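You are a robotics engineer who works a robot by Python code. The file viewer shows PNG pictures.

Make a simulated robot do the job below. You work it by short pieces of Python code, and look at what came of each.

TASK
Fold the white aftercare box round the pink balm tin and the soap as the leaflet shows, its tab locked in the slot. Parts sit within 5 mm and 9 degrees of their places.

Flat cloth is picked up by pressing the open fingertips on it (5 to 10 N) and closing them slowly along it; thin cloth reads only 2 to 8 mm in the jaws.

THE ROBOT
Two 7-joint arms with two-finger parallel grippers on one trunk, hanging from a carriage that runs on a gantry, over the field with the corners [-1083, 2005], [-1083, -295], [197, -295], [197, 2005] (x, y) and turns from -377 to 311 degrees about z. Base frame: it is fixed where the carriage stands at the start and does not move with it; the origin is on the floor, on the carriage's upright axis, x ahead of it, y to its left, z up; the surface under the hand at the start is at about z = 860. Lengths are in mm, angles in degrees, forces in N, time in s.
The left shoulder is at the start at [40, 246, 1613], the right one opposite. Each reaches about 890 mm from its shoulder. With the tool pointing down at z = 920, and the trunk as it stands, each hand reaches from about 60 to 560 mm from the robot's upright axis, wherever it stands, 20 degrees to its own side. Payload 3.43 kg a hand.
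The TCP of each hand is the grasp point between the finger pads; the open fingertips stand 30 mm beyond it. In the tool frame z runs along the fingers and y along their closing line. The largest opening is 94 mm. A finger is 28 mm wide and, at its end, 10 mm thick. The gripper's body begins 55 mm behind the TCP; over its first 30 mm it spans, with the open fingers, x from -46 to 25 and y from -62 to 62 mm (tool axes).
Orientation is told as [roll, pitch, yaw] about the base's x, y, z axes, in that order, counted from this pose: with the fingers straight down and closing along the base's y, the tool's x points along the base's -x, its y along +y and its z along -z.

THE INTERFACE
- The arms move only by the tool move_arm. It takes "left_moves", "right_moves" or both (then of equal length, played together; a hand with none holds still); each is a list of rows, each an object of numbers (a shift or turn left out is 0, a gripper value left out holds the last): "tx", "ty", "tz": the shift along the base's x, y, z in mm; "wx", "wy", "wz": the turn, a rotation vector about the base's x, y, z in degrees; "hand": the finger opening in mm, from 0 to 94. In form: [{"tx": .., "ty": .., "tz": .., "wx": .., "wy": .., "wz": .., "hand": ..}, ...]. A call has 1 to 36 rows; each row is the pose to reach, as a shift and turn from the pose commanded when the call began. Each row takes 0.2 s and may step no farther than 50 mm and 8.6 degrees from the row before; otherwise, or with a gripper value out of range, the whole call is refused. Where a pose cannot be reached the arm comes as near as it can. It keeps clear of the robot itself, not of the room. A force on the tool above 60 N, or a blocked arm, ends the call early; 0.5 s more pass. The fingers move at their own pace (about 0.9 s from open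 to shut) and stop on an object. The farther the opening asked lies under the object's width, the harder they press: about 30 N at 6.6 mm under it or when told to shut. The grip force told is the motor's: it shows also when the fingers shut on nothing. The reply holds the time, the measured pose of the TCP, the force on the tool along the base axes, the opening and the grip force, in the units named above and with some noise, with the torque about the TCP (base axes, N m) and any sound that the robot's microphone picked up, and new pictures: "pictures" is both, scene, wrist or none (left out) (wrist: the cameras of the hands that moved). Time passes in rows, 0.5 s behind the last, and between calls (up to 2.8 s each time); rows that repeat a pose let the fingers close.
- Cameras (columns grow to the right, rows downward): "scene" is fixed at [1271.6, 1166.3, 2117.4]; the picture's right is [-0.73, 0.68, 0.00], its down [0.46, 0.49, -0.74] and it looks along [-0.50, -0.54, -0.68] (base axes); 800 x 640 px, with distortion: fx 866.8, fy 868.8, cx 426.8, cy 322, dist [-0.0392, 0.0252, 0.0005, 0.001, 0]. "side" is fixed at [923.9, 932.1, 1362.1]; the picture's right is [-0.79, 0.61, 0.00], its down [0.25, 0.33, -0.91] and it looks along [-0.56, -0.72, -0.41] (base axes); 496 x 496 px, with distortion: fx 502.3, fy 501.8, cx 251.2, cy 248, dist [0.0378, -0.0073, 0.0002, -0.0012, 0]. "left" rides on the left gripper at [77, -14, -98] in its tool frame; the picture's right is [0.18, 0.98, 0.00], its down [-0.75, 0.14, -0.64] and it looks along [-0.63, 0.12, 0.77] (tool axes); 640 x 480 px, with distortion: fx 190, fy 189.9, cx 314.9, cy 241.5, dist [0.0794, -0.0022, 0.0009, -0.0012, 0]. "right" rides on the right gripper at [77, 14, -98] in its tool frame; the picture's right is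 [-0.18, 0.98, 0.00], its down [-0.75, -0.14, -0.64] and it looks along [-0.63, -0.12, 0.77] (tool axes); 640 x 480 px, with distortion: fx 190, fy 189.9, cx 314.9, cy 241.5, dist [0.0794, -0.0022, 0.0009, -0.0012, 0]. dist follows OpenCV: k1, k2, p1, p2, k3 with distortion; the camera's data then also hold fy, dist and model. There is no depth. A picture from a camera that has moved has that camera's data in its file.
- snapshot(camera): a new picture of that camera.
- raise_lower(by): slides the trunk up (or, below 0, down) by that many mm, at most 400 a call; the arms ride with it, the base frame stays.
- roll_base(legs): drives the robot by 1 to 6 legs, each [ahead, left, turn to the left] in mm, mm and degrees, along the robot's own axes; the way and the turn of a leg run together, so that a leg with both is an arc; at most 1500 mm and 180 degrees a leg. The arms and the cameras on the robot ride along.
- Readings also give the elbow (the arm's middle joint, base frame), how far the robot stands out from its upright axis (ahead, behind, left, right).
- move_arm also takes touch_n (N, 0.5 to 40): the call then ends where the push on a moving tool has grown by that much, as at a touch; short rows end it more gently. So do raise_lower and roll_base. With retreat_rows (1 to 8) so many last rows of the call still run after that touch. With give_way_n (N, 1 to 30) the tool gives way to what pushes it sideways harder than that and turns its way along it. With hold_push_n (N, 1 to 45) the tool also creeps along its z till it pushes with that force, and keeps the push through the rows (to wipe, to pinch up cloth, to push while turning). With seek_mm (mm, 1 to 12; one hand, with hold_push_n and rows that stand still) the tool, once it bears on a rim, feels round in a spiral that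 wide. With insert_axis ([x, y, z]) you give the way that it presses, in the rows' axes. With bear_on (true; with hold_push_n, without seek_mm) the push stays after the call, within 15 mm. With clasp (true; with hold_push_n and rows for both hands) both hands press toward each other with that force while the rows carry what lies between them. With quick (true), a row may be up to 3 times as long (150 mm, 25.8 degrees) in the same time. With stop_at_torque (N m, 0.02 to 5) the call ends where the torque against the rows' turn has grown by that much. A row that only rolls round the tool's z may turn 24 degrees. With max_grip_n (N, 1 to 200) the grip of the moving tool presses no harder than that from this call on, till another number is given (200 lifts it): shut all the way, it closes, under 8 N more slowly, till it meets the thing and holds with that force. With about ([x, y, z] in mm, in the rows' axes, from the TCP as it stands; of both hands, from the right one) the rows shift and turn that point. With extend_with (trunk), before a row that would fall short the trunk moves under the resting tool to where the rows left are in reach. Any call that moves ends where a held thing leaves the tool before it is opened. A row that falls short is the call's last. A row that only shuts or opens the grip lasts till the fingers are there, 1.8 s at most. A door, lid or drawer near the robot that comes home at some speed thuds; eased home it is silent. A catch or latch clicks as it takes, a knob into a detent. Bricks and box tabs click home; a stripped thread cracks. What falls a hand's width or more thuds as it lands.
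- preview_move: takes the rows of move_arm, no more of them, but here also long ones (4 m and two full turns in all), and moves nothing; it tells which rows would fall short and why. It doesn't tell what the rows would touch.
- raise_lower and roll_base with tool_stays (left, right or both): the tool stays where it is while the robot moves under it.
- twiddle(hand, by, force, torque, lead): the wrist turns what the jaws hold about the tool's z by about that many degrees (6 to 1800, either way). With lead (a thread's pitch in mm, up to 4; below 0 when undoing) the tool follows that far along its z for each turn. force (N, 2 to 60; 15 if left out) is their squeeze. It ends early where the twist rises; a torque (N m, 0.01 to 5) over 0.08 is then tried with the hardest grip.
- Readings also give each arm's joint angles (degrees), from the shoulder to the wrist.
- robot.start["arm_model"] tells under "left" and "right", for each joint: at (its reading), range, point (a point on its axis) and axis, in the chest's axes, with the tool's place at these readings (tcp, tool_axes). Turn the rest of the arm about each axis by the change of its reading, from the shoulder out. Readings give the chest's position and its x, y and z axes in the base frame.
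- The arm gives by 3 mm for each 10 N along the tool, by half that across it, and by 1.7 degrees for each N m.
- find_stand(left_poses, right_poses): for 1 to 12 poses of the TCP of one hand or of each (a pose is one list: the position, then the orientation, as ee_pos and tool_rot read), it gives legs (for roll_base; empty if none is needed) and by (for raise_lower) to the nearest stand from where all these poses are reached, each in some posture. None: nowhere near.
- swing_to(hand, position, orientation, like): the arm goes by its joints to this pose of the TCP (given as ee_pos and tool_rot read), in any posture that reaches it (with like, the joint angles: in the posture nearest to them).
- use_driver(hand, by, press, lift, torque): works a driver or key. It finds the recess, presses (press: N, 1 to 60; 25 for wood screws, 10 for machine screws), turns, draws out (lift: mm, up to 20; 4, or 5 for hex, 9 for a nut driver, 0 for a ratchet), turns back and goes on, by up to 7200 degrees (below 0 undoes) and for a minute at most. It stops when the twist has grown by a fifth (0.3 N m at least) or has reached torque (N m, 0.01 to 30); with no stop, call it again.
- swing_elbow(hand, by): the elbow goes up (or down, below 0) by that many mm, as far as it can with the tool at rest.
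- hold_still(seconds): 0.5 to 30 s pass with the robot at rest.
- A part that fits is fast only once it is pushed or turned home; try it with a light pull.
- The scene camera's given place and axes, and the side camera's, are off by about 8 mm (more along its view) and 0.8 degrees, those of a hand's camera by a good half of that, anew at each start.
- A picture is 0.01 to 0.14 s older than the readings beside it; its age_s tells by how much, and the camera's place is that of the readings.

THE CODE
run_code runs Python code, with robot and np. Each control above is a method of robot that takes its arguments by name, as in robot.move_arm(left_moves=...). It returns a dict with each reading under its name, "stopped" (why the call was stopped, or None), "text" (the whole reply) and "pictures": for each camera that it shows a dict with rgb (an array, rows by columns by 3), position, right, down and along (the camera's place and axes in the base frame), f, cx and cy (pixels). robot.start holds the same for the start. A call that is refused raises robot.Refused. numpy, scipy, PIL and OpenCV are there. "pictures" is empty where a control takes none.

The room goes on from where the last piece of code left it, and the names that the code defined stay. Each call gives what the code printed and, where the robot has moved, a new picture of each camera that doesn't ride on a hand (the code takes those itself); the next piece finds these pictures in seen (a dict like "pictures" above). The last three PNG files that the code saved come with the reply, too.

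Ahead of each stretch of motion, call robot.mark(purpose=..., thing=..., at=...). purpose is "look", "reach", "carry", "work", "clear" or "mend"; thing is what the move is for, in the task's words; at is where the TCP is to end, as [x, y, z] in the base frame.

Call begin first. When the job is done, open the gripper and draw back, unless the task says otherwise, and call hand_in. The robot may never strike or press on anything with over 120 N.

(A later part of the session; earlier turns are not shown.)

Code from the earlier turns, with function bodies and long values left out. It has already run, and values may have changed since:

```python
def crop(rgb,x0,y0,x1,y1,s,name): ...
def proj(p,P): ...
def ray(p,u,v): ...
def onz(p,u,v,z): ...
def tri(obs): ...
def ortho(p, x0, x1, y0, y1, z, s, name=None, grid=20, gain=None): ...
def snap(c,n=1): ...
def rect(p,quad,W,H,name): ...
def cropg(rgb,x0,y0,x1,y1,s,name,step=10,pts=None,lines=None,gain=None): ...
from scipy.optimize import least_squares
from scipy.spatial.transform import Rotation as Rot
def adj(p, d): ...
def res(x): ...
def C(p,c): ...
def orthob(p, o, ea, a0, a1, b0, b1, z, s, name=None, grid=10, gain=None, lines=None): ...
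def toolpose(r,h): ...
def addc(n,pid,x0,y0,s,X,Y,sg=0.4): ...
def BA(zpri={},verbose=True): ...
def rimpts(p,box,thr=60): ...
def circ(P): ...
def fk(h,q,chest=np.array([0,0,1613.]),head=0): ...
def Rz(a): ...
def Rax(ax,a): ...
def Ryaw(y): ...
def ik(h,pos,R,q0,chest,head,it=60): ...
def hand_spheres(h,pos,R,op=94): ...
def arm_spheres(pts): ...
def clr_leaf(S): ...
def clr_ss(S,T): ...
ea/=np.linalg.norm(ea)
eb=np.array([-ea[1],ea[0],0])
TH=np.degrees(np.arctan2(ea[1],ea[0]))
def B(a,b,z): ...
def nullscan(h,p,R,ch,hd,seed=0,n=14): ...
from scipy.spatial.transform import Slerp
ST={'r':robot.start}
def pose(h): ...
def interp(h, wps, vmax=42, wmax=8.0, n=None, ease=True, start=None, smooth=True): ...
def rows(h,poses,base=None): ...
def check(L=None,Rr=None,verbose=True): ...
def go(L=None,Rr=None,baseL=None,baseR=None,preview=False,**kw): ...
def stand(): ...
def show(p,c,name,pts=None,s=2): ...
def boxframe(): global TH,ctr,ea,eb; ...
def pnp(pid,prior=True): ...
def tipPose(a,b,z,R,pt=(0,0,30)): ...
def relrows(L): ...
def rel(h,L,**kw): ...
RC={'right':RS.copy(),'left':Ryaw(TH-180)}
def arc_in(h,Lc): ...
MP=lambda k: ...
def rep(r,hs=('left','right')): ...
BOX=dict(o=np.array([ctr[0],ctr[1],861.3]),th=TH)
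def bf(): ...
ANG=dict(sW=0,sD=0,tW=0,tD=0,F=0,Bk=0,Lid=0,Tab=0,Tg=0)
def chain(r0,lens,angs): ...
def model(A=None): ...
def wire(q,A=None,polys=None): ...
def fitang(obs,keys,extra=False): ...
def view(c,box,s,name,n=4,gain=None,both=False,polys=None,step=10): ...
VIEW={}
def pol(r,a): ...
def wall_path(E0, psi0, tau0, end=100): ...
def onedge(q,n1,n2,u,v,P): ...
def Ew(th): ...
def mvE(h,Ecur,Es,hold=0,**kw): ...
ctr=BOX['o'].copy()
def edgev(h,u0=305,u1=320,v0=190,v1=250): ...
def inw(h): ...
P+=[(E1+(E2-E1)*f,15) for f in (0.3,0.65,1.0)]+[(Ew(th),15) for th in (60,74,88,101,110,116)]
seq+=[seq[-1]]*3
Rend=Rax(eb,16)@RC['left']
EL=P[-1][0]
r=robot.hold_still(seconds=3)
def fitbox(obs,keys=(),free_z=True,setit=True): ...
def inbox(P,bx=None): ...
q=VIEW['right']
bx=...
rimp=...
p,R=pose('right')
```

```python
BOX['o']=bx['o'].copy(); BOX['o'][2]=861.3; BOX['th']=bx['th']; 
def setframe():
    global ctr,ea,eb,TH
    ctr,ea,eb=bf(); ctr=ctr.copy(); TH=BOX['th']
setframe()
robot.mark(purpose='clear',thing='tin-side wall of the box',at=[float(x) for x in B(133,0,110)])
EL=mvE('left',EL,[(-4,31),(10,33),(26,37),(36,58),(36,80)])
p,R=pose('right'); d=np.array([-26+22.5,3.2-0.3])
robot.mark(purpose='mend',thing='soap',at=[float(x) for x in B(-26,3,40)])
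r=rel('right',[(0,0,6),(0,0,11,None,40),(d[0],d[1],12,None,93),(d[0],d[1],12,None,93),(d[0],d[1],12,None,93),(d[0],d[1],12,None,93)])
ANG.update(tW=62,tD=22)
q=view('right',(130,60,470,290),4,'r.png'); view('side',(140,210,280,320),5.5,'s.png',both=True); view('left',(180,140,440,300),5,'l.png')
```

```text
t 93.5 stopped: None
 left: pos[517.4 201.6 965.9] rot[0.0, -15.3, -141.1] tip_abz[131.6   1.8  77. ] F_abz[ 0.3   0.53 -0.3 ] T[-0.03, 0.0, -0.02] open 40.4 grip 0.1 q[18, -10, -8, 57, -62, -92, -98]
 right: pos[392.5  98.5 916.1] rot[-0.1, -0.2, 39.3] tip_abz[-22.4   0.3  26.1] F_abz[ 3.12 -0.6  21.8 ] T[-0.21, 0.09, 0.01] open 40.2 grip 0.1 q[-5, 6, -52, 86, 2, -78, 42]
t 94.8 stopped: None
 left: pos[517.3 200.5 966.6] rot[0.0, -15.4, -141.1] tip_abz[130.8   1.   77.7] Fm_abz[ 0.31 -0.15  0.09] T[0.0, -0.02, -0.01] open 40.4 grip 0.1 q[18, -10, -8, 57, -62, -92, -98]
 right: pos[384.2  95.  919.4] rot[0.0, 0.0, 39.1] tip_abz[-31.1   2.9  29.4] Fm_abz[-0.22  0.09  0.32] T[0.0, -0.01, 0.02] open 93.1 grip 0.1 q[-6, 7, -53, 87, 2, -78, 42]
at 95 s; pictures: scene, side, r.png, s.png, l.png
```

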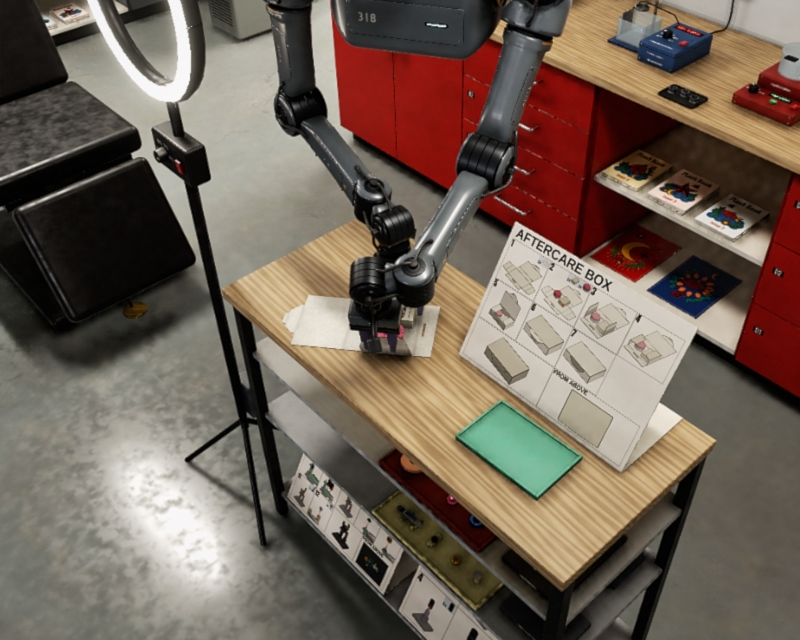

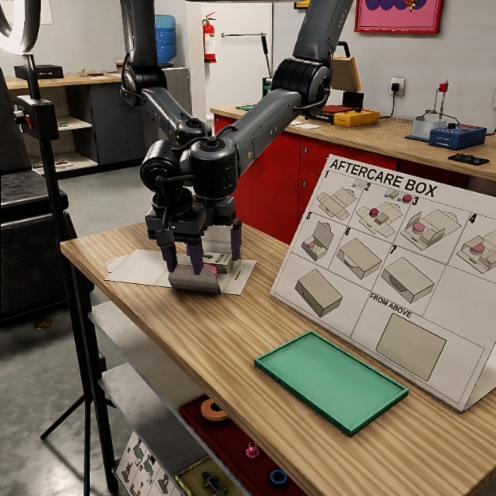

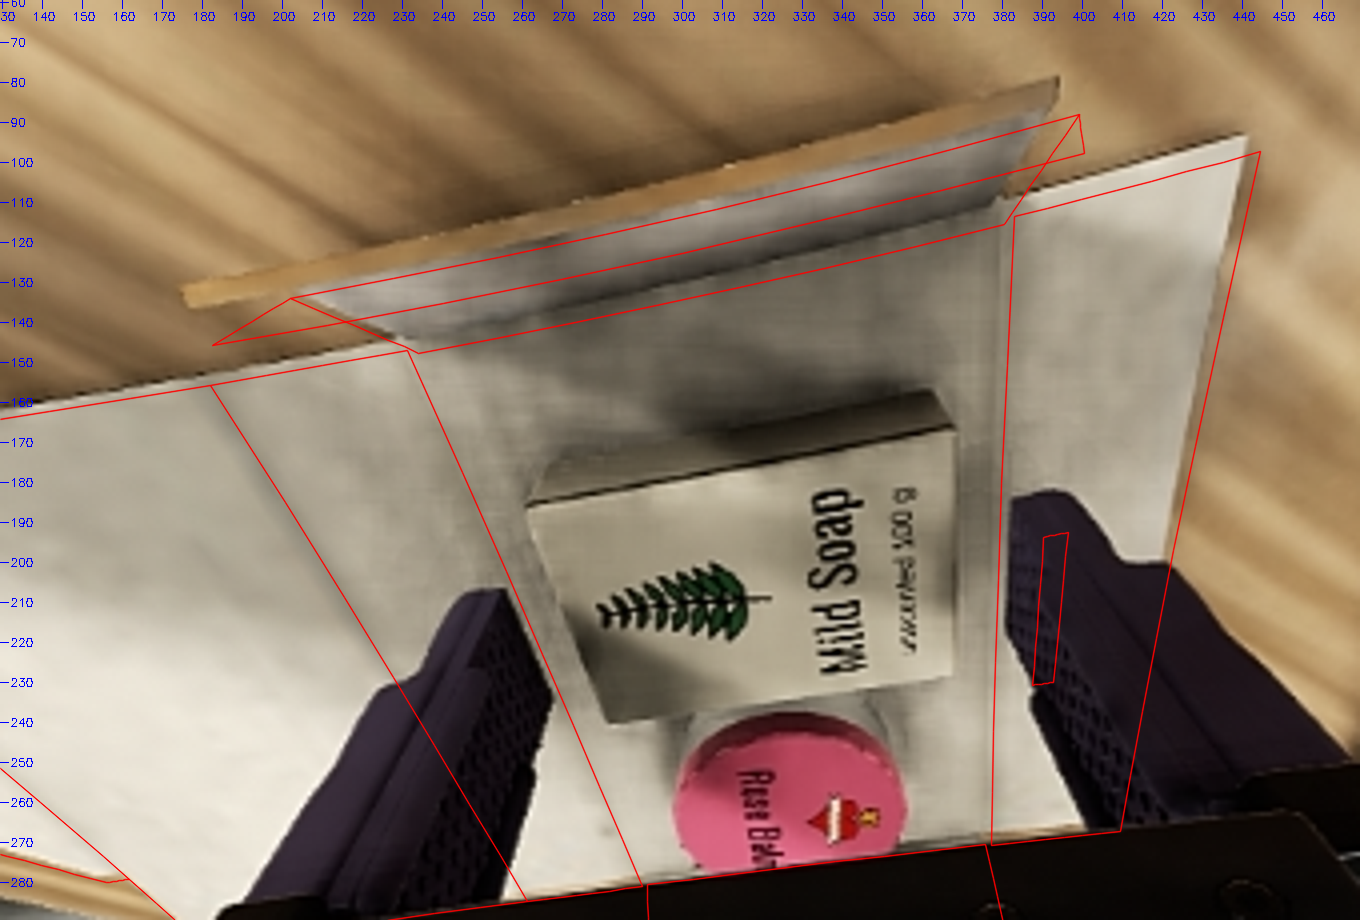

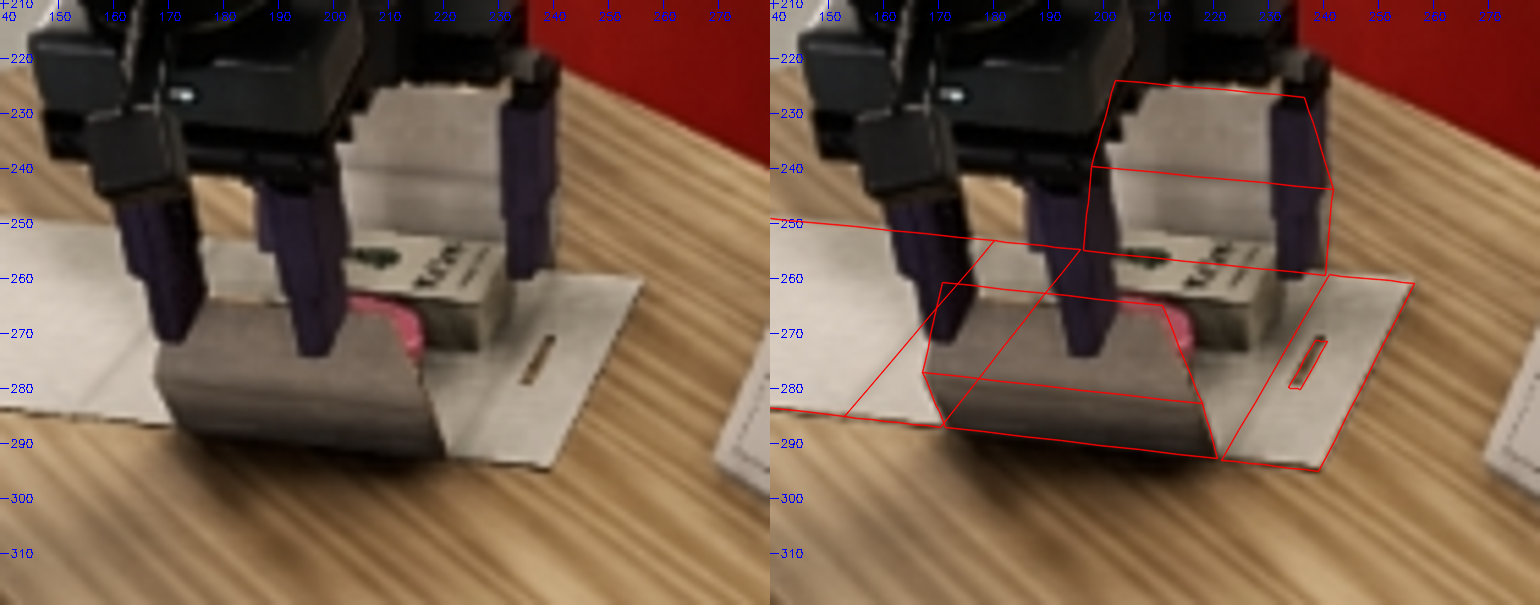

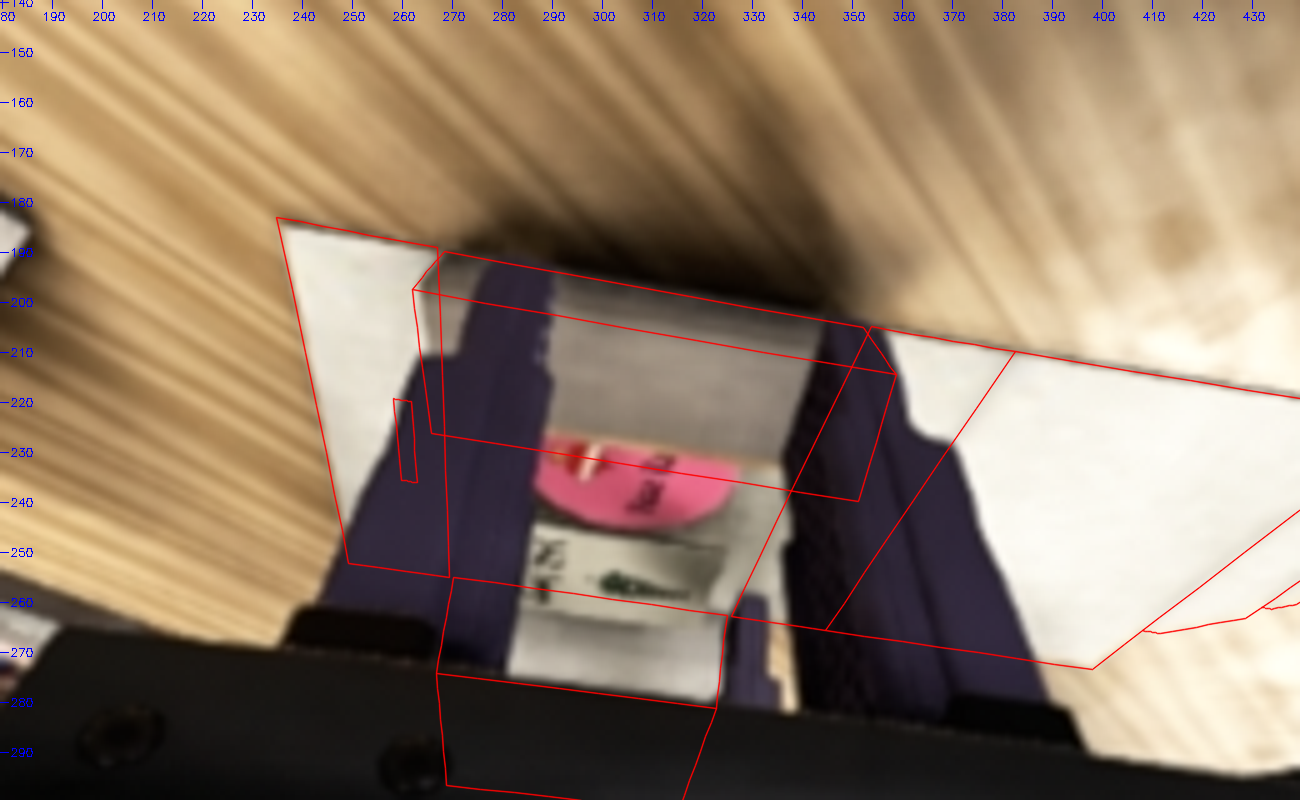

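```python
q=VIEW['right']
bx=fitbox([(q,'f1S',441.2,93.3),(q,'s0F',381,109.7),(q,'s0B',228.5,144.7),(q,'b1S',179,153.5)],setit=False)
SP=np.array([inbox(onz(q,u,v,bx['o'][2]+22.7),bx) for u,v in [(260.5,186.2),(368.7,166.3),(367.7,228.7),(281,240.3)]]); print(SP.round(1),SP.mean(0))
p,R=pose('right'); tcp=inbox(p,bx); print('tcp',tcp)
dd=SP.mean(0)-tcp
r=rel('right',[(dd[0]*.6,dd[1]*.6,-5),(dd[0],dd[1],-13),(dd[0],dd[1],-19)])
r=robot.move_arm(right_moves=[dict(hand=0)],max_grip_n=15); rep(r,['right'])
q=view('right',(130,60,470,290),4,'r.png')
```

```text
shift a,b,z,th [-2.43 -1.34 -0.14  0.2 ] {} res [ 1.7 -0.9 -2.9  1.6  2.  -0.1 -0.8 -0.5]
[[-54.1 -35.1  22.7]
 [-53.6  42.5  22.7]
 [ -0.7  41.3  22.7]
 [ -2.3 -36.   22.7]] [-27.67304425   3.19552162  22.7       ]
tcp [-28.6609938    4.29209968  58.2386968 ]
t 95.9 stopped: None
 left: pos[517.3 200.6 966.4] rot[-0.1, -15.4, -141.1] tip_abz[130.8   1.1  77.5] F_abz[ 0.36 -0.03  0.  ] T[0.0, 0.02, -0.01] open 40.4 grip 0.0 q[18, -10, -8, 57, -62, -92, -98]
 right: pos[386.5  93.7 900. ] rot[0.0, 0.0, 39.1] tip_abz[-30.1   0.4  10. ] F_abz[-0.47  0.38 -0.3 ] T[0.0, 0.0, -0.03] open 93.1 grip 0.0 q[-5, 6, -52, 83, 2, -75, 42]
t 97.2 stopped: None
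 right: pos[386.6  93.6 900.1] rot[0.0, 0.0, 39.1] tip_abz[-30.1   0.3  10.1] Fm_abz[-0.01  0.15  0.12] T[0.01, -0.01, -0.02] open 79.6 grip 15.0 q[-5, 6, -52, 83, 2, -75, 42]
at 97 s; pictures: scene, side, r.png
```

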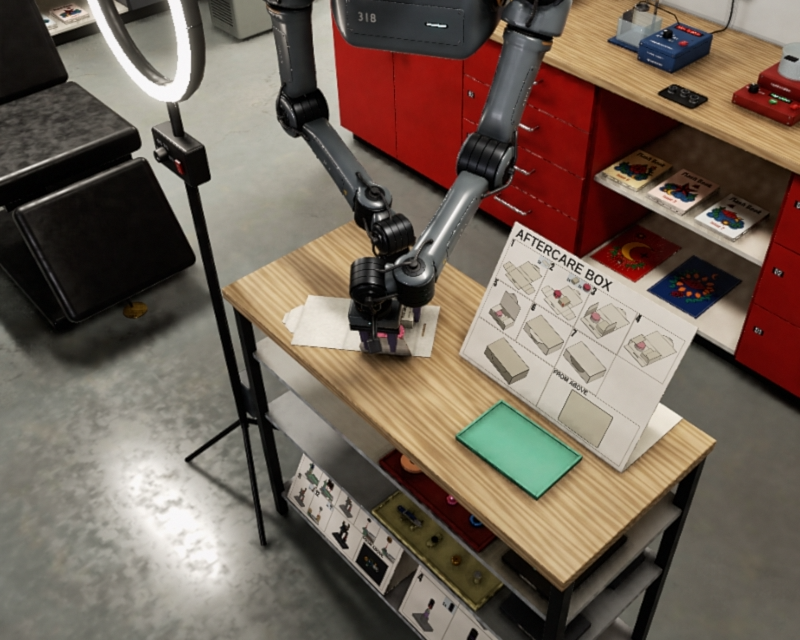

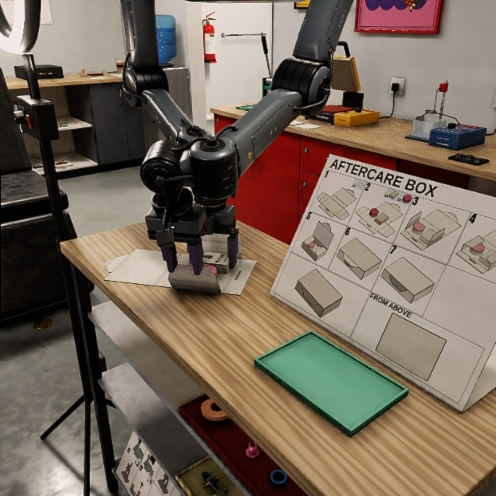

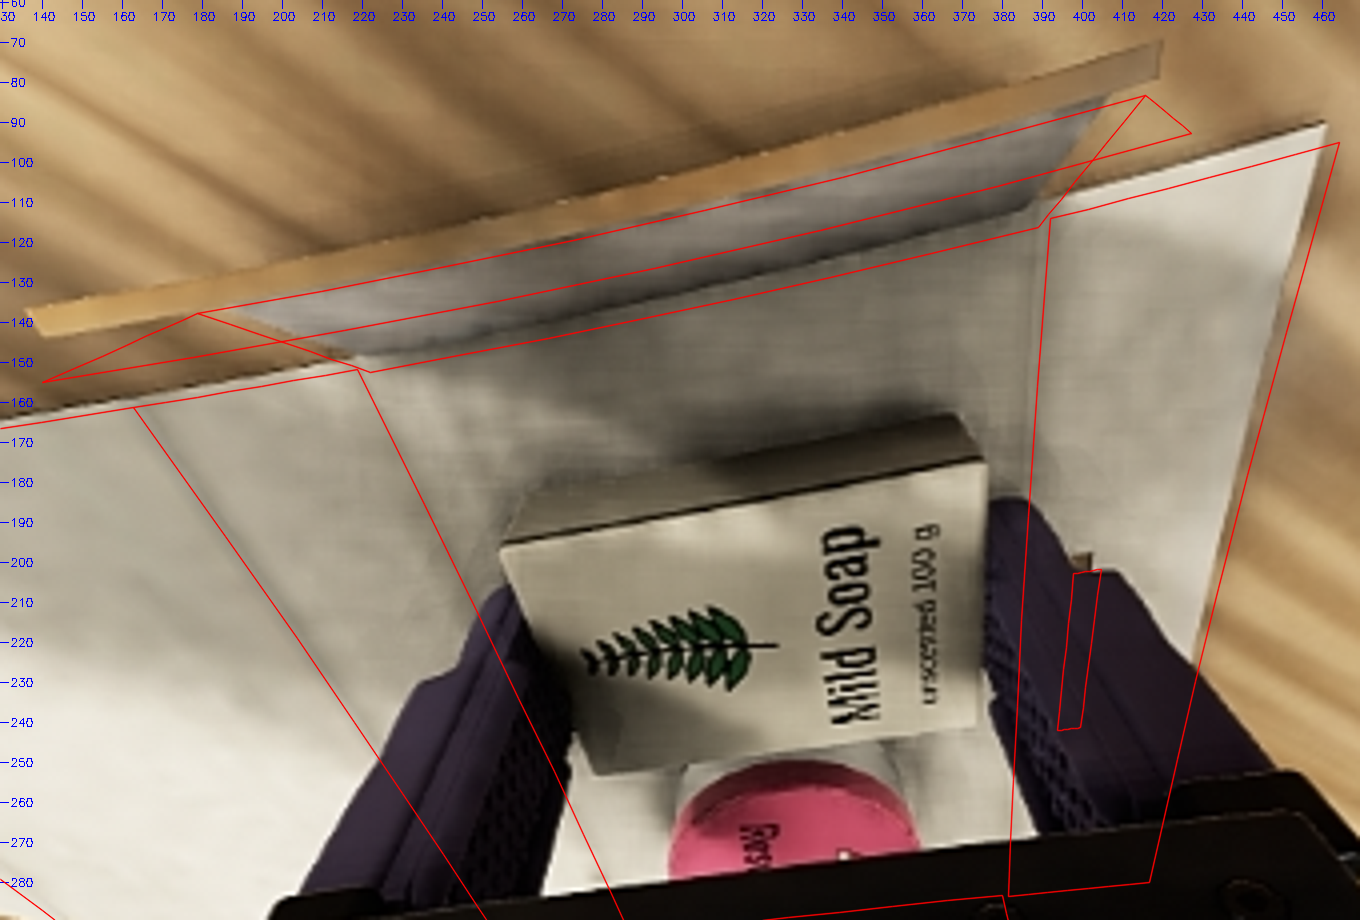

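```python
def soappos(q,boxobs,cor):
    bx=fitbox([(q,)+o for o in boxobs],setit=False)
    SP=np.array([inbox(onz(q,u,v,bx['o'][2]+22.5),bx) for u,v in cor]); print(SP.round(1),SP.mean(0).round(1)); return SP.mean(0),bx
q=VIEW['right']
c,bx=soappos(q,[('f1S',461.3,90.3),('f0S',390.3,109.3),('b0S',215.7,149),('b1S',160.5,158.7)],[(254,196.3),(376.3,174.3),(373.3,241),(277.5,253.5)])
d=np.array([-38,0])-c[:2]; print(d)
robot.mark(purpose='mend',thing='soap',at=[float(x) for x in B(-38,0,40)])
r=rel('right',[(0,0,2.5),(d[0]*.5,d[1]*.5,3),(d[0],d[1],2.5),(d[0],d[1],2.5)])
q=view('right',(130,60,470,290),4,'r.png')
```

```text
shift a,b,z,th [-1.89 -0.91 -1.16  0.25] {} res [ 0.6 -0.3 -0.9  0.6  0.4 -0.2 -0.2 -0.1]
[[-54.  -34.6  22.5]
 [-53.5  43.   22.5]
 [ -1.1  41.6  22.5]
 [ -2.3 -35.8  22.5]] [-27.7   3.5  22.5]
[-10.2654744   -3.52939248]
t 98.2 stopped: None
 left: pos[517.2 200.4 966.2] rot[0.0, -15.4, -141.1] tip_abz[130.6   1.   77.3] F_abz[-0.23  0.19  0.4 ] T[0.02, 0.04, -0.02] open 40.4 grip 0.0 q[18, -10, -8, 57, -62, -92, -98]
 right: pos[379.   84.2 901.5] rot[-0.1, 0.0, 39.1] tip_abz[-42.   -2.3  11.5] F_abz[-0.36 -0.61 -1.  ] T[-0.02, 0.03, -0.02] open 79.5 grip 14.6 q[-6, 7, -53, 85, 3, -75, 42]
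at 98 s; pictures: scene, side, r.png
```

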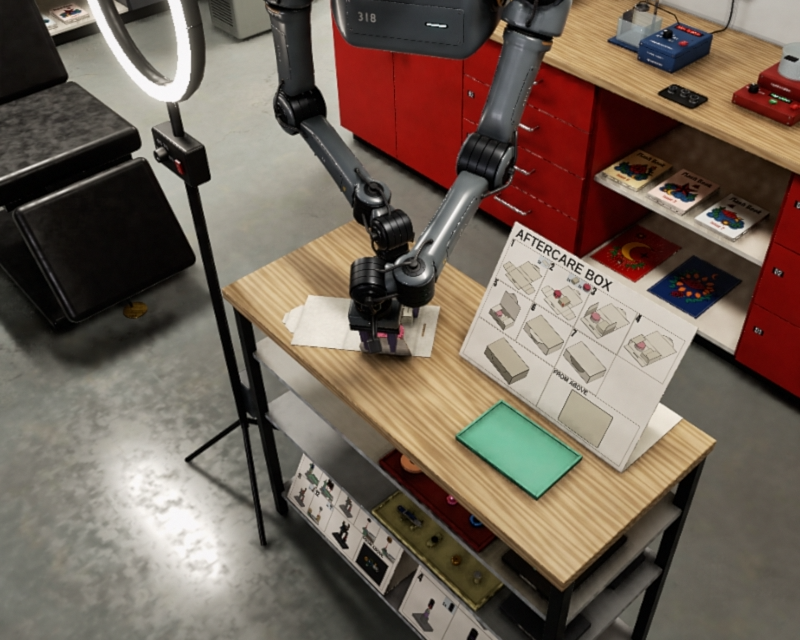

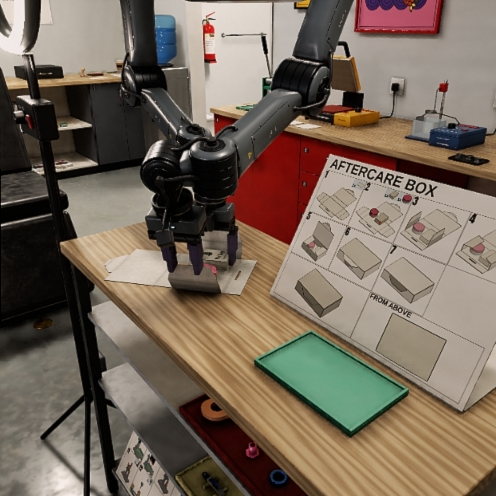

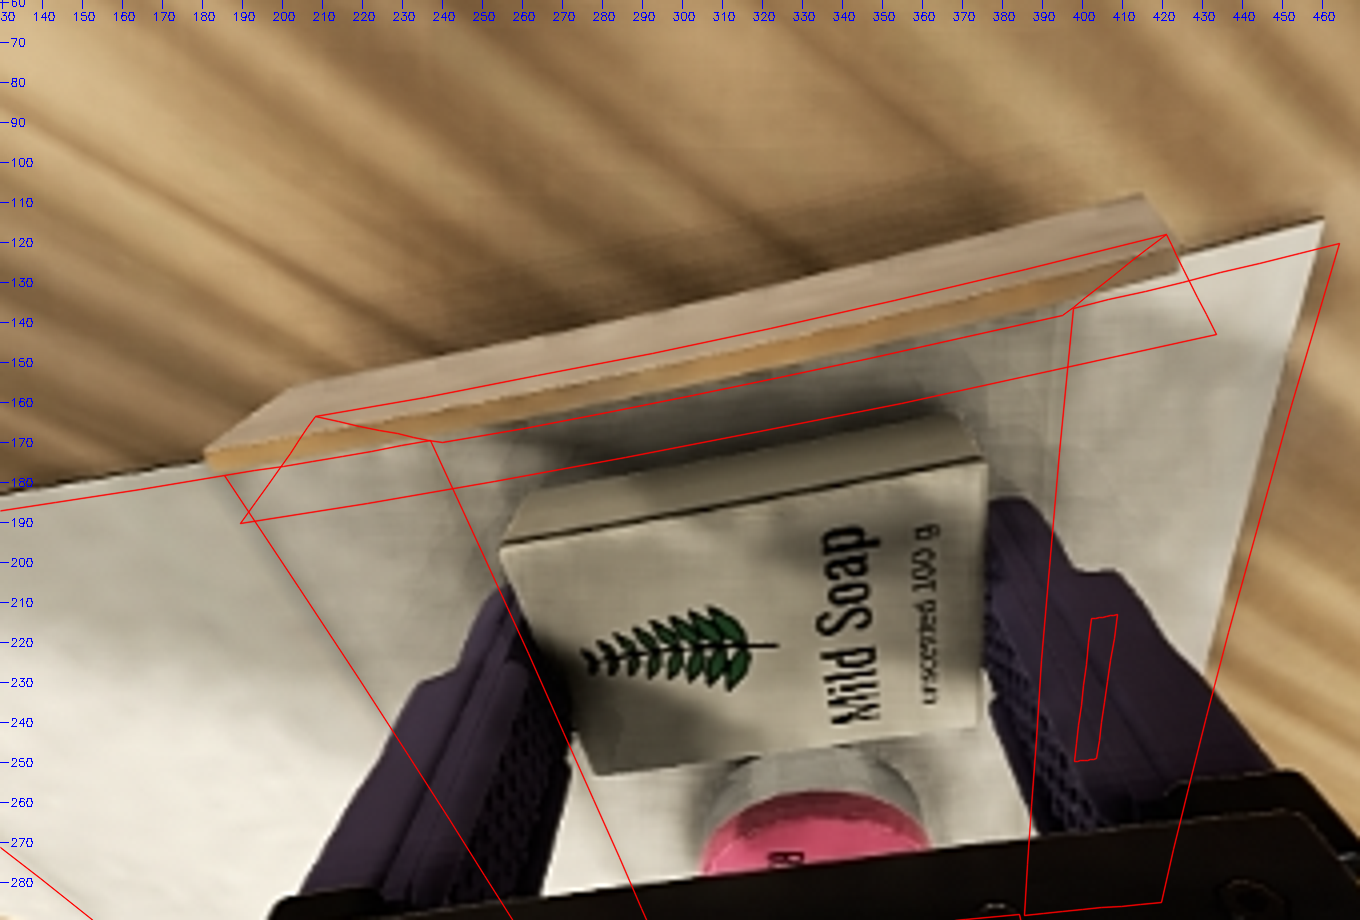

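```python
q=VIEW['right']; zb=bx['o'][2]-0.8
F=onz(q,460.5,113.3,zb); G=onz(q,431,226,zb); H=onz(q,130,183.2,zb); H2=onz(q,178,175,zb)
print([inbox(x,bx).round(1) for x in (F,G,H,H2)])
SP=np.array([inbox(onz(q,u,v,zb+22.5+2.2),bx) for u,v in [(254,196.3),(376.3,174.3),(373.3,241),(277.5,253.5)]]); print(SP.mean(0))
off_=inbox(F,bx)[:2]-[-80,91.3]; c=SP.mean(0)[:2]-off_; print('soap in box',c)
```

```text
[array([-81.4,  90.5,  -0.8]), array([ 0.6, 90.7, -0.8]), array([ -80.7, -133.3,   -0.8]), array([-81. , -97.1,  -0.8])]
[-40.16138986  -1.85441821  23.9       ]
soap in box [-38.78709989  -1.02734542]
at 98 s; pictures: none, as the robot has not moved
```

```python
r=rel('right',[(0.6,0.8,-z) for z in (0.8,1.6,2.4,3.2,4,4.8)],touch_n=2.5)
r=rel('right',[(0,0,0,None,92)]*3)
BIAS={'left':np.zeros(3),'right':-2.5*ea-1.0*eb}   # reading minus true
RSr=Rax(eb,-15)@Ryaw(TH); RTl=Rax(eb,15)@Ryaw(TH-180); CP=(8,0,30)
def flapPose(h,E):
    sg,R=(-1,RSr) if h=='right' else (1,RTl)
    return tipPose(sg*(79.3+E[0]),0,E[1],R,CP)+BIAS[h],R
p,R=pose('right')
Rr=interp('right',[(p+[0,0,35],R,92),(p+[0,0,72]-8*ea,Rax(eb,-5)@R,40),(flapPose('right',(0,84))[0],RSr,40),flapPose('right',(20.5,78))],vmax=30)
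L=interp('left',[(flapPose('left',(36,82))[0],RTl),flapPose('left',(25.5,77))],n=len(Rr))
print(np.round([inbox(x[0]+x[1]@np.array([14,0,30]))[[0,2]] for x in Rr]).tolist())
check(L,Rr)
robot.mark(purpose='reach',thing='dust flaps of the box',at=[float(x) for x in Rr[-1][0]])
r=go(L,Rr); RC['left']=RTl; RC['right']=RSr
ANG.update(tW=59.5,tD=21,sW=63.5,sD=22)
view('right',(200,140,440,300),5,'r.png'); view('left',(200,140,440,300),5,'l.png'); view('side',(140,200,280,310),5.5,'s.png',both=True)
```

```text
t 99.5 stopped: stopped in row 4 (right hand): the force on the tool changed by as muc
 left: pos[517.2 200.7 966.2] rot[-0.1, -15.4, -141.1] tip_abz[130.8   1.2  77.3] F_abz[-0.8   0.13 -0.2 ] T[0.02, -0.02, 0.01] open 40.4 grip 0.2 q[18, -10, -8, 57, -62, -92, -98]
 right: pos[378.9  85.3 900.1] rot[0.0, 0.0, 39.1] tip_abz[-41.3  -1.3  10.1] F_abz[ 0.9  -0.47 -0.3 ] T[0.0, 0.03, 0.01] open 79.5 grip 14.2 q[-6, 7, -53, 84, 3, -75, 42]
t 100.4 stopped: None
 left: pos[517.2 200.6 966.2] rot[0.0, -15.4, -141.1] tip_abz[130.7   1.1  77.3] Fm_abz[-0.07 -0.1  -0.26] T[-0.01, 0.0, -0.03] open 40.4 grip 0.1 q[18, -10, -8, 57, -62, -92, -98]
 right: pos[379.6  84.4 898.8] rot[0.0, 0.0, 39.1] tip_abz[-41.4  -2.5   8.8] Fm_abz[-0.09  0.35 -0.24] T[0.01, 0.02, -0.01] open 91.5 grip 0.0 q[-6, 7, -53, 84, 3, -75, 42]
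[[-55.0, 23.0], [-55.0, 52.0], [-61.0, 78.0], [-79.0, 81.0], [-98.0, 79.0], [-108.0, 75.0]]
rows 6 clear leafL/leafR/arms [ 79. 130.  39.] ikerr 0.1 margin 11 q {'left': [11.0, -11.0, -7.0, 65.0, -65.0, -95.0, -95.0], 'right': [13.0, 24.0, -97.0, 105.0, 26.0, -78.0, 63.0]}
t 103.4 stopped: None
 left: pos[491.8 179.7 970.7] rot[-0.1, -14.8, -141.0] tip_abz[98.2  0.9 81.7] F_abz[ 0.25 -0.33 -0.9 ] T[-0.02, -0.02, -0.04] open 40.4 grip 0.0 q[16, -10, -8, 59, -80, -93, -79]
 right: pos[332.9  46.8 970.9] rot[0.1, -15.2, 39.1] tip_abz[-93.4  -2.2  81.9] F_abz[ 0.36 -0.03 -0.3 ] T[-0.02, 0.0, -0.03] open 40.7 grip 0.2 q[13, 24, -97, 105, 26, -79, 62]
["left joints allow a turn about the tool's z of: [90.0, 0.0]", "right joints allow a turn about the tool's z of: [200.0, -360.0]"]
at 103 s; pictures: scene, side, r.png, l.png, s.png
```

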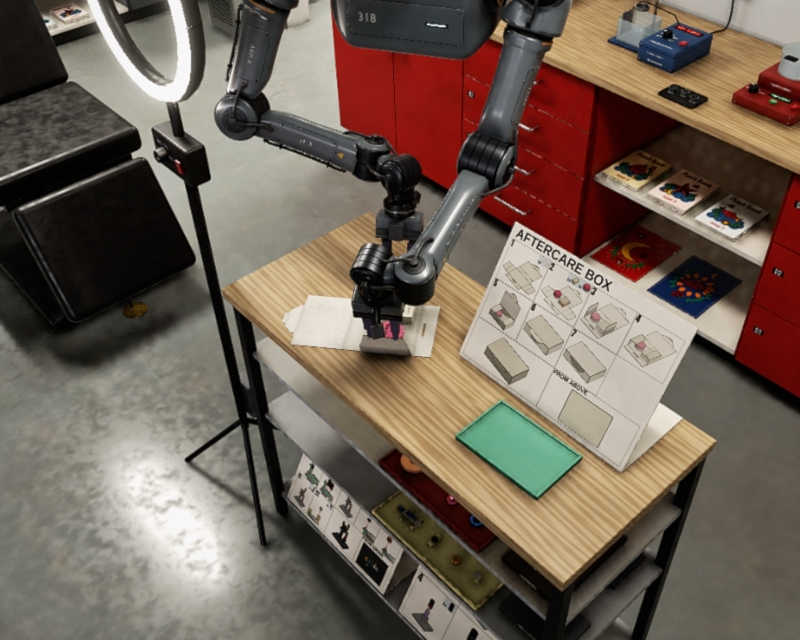

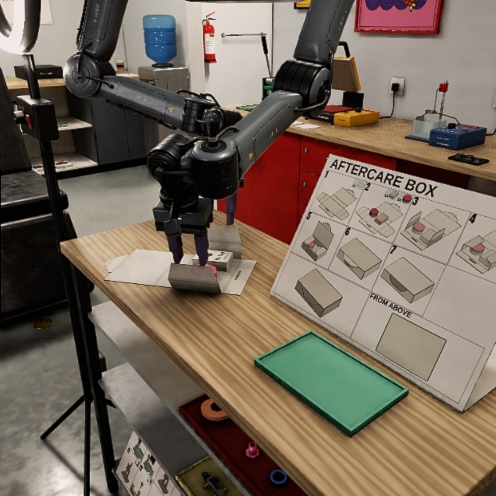

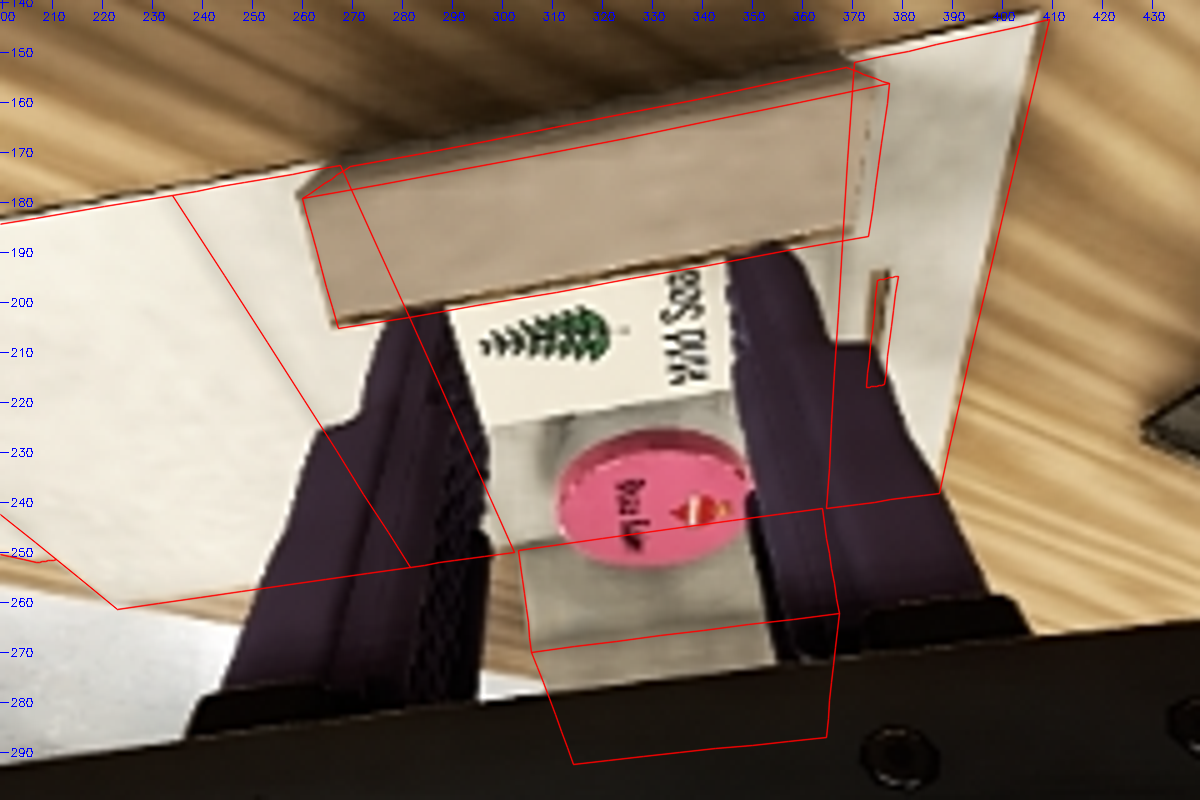

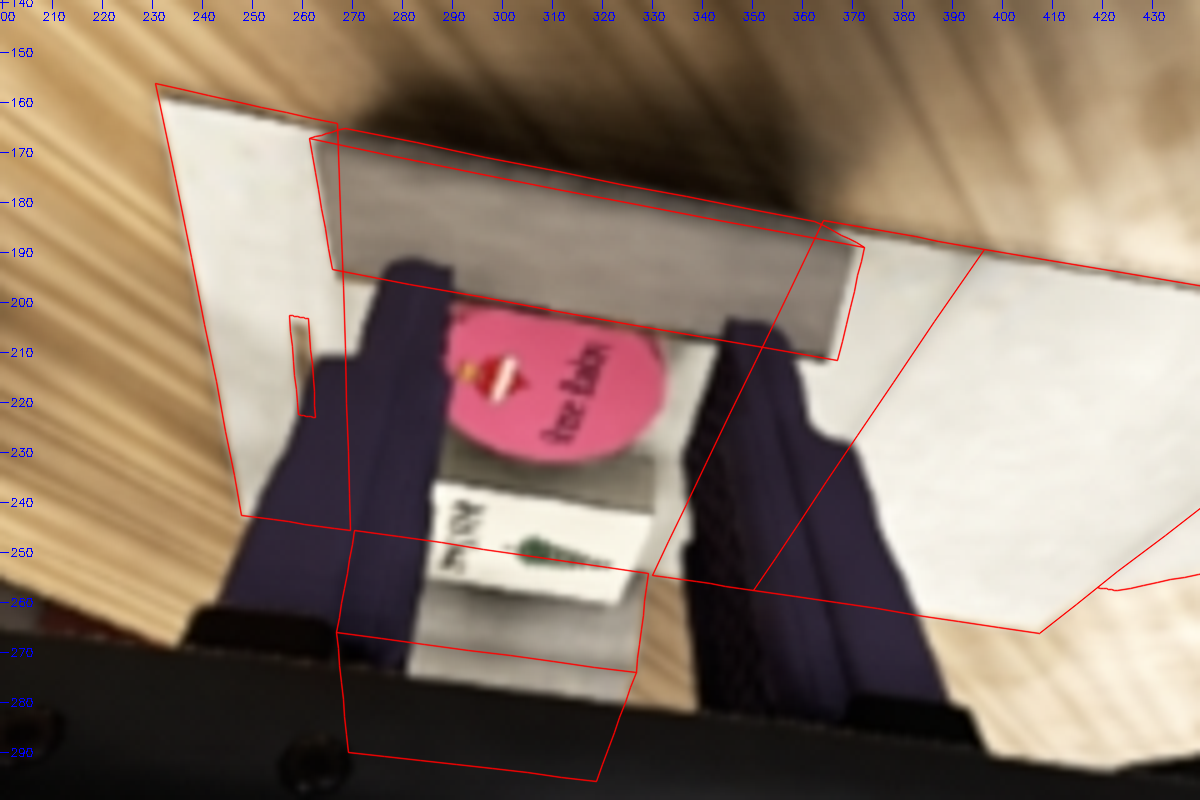

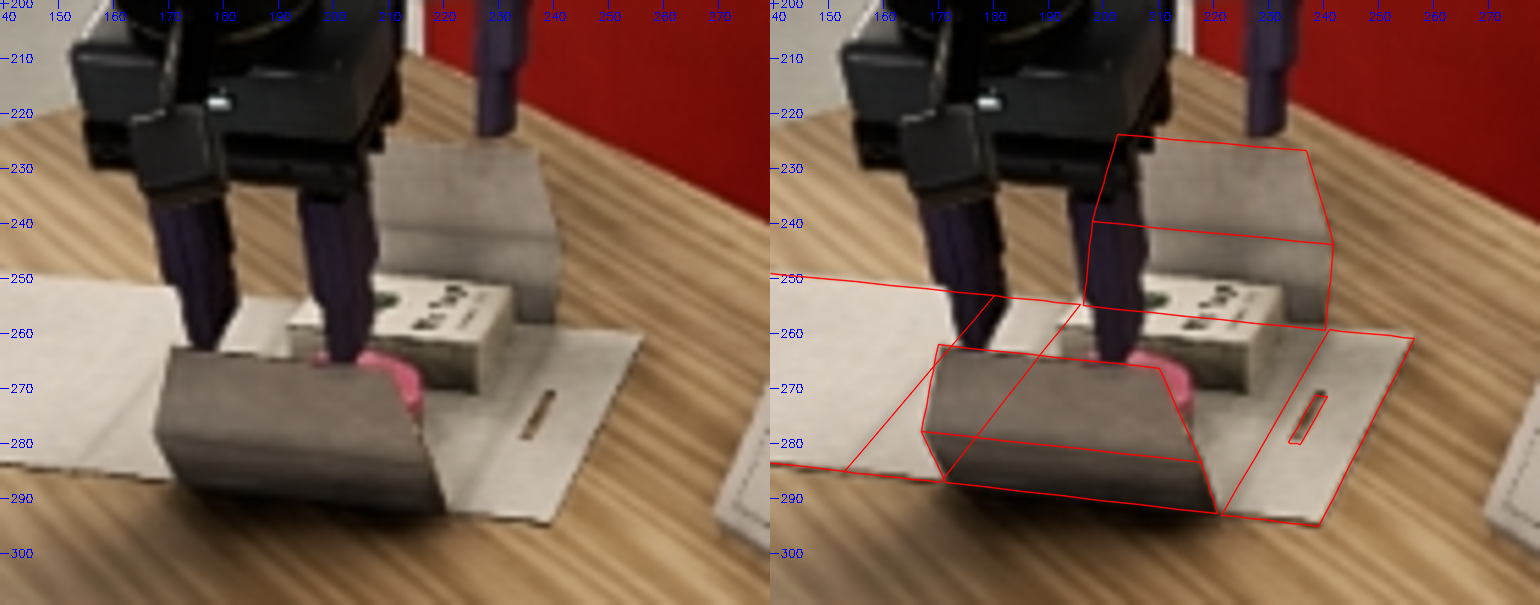

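```python
def flapPose2(h,E,tau):
    sg=-1 if h=='right' else 1
    R=Rax(eb,sg*tau)@Ryaw(TH if h=='right' else TH-180)
    return tipPose(sg*(79.3+E[0]),0,E[1],R,CP)+BIAS[h],R
common=[(3,67),(-7,61),(-16,52),(-22,43),(-25.7,35.5)]
PR_=[(20,74),(18,71.3),(11.5,69.7)]+common; PL_=[(25,73),(22.5,70),(13,69.3)]+common
tl=[13.5,12,10,9,8,8,8,8]
L=[flapPose2('left',E,t) for E,t in zip(PL_,tl)]; Rr=[flapPose2('right',E,15) for E in PR_]
check(L,Rr); go(L,Rr,preview=True)
def trace(h,T):
    ch,hd=stand(); q=np.array(ST['r'][h+'_joint angles'])
    for x in T: q,e,pts=ik(h,x[0],x[1],q,ch,hd,25); print(q.round().astype(int).tolist(),round(e,1),pts[3].round())
trace('left',L)
```

```text
rows 8 clear leafL/leafR/arms [ 37. 149.  29.] ikerr 0.0 margin 5 q {'left': [10.0, 3.0, -35.0, 71.0, -64.0, -75.0, -75.0], 'right': [7.0, 20.0, -83.0, 94.0, 16.0, -71.0, 59.0]}
every row is in reach
[16, -8, -14, 60, -79, -88, -78] 0.0 [ 229.  210. 1240.]
[15, -6, -17, 62, -77, -86, -77] 0.0 [ 221.  215. 1237.]
[13, -4, -20, 66, -76, -85, -75] 0.0 [ 205.  215. 1231.]
[11, -3, -23, 69, -75, -84, -74] 0.0 [ 193.  216. 1228.]
[10, -1, -27, 71, -72, -81, -74] 0.0 [ 182.  222. 1225.]
[10, 1, -30, 72, -69, -79, -74] 0.0 [ 176.  227. 1224.]
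[10, 2, -33, 71, -66, -77, -75] 0.0 [ 172.  232. 1224.]
[10, 3, -35, 71, -64, -75, -75] 0.0 [ 171.  236. 1224.]
at 103 s; pictures: scene, side
```

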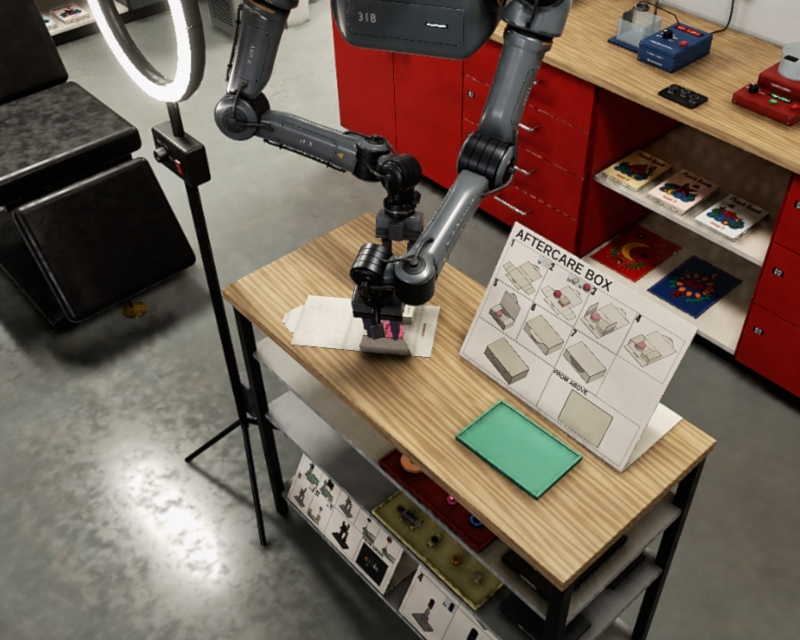

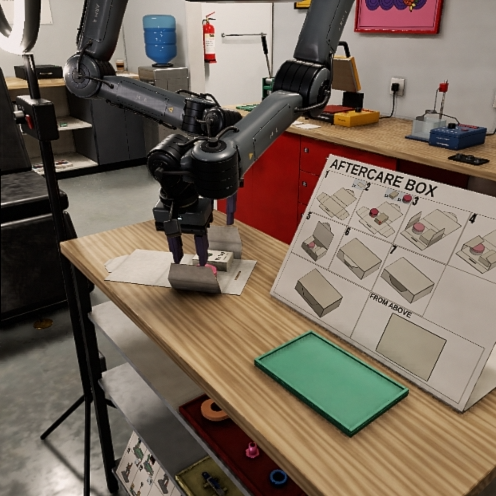

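```python
BIAS['right']=-3.5*ea-1.0*eb
L=[flapPose2('left',E,t) for E,t in zip(PL_,tl)]; Rr=[flapPose2('right',E,15) for E in PR_]
robot.mark(purpose='work',thing='dust flaps of the box',at=[float(x) for x in Rr[-1][0]])
def mid(A,B_,f=.5): return (A[0]+(B_[0]-A[0])*f,Slerp([0,1],Rot.from_matrix([A[1],B_[1]]))(f).as_matrix())
L1=[L[0],L[1],mid(L[1],L[2]),L[2],L[3],L[4]]; R1=[Rr[0],Rr[1],mid(Rr[1],Rr[2]),Rr[2],Rr[3],Rr[4]]
r=go(L1,R1)
ANG.update(tW=56,tD=78,sW=56,sD=78)
view('right',(200,140,440,300),5,'r.png'); view('left',(200,140,440,300),5,'l.png'); view('side',(140,200,280,310),5.5,'s.png',both=True)
```

```text
t 105.1 stopped: None
 left: pos[465.  155.3 950.4] rot[0.1, -8.1, -140.9] tip_abz[65.4 -1.3 60.7] F_abz[-0.13 -0.16  1.2 ] T[-0.04, 0.03, -0.02] open 40.4 grip 0.2 q[8, -2, -25, 73, -66, -84, -81]
 right: pos[350.1  65.8 951.2] rot[0.1, -15.1, 39.1] tip_abz[-68.2   1.7  62.2] F_abz[0.13 0.16 1.5 ] T[0.02, 0.02, -0.02] open 40.7 grip 0.1 q[9, 22, -89, 100, 21, -75, 60]
["left joints allow a turn about the tool's z of: [180.0, -240.0]", "right joints allow a turn about the tool's z of: [180.0, -360.0]"]
at 105 s; pictures: scene, side, r.png, l.png, s.png
```

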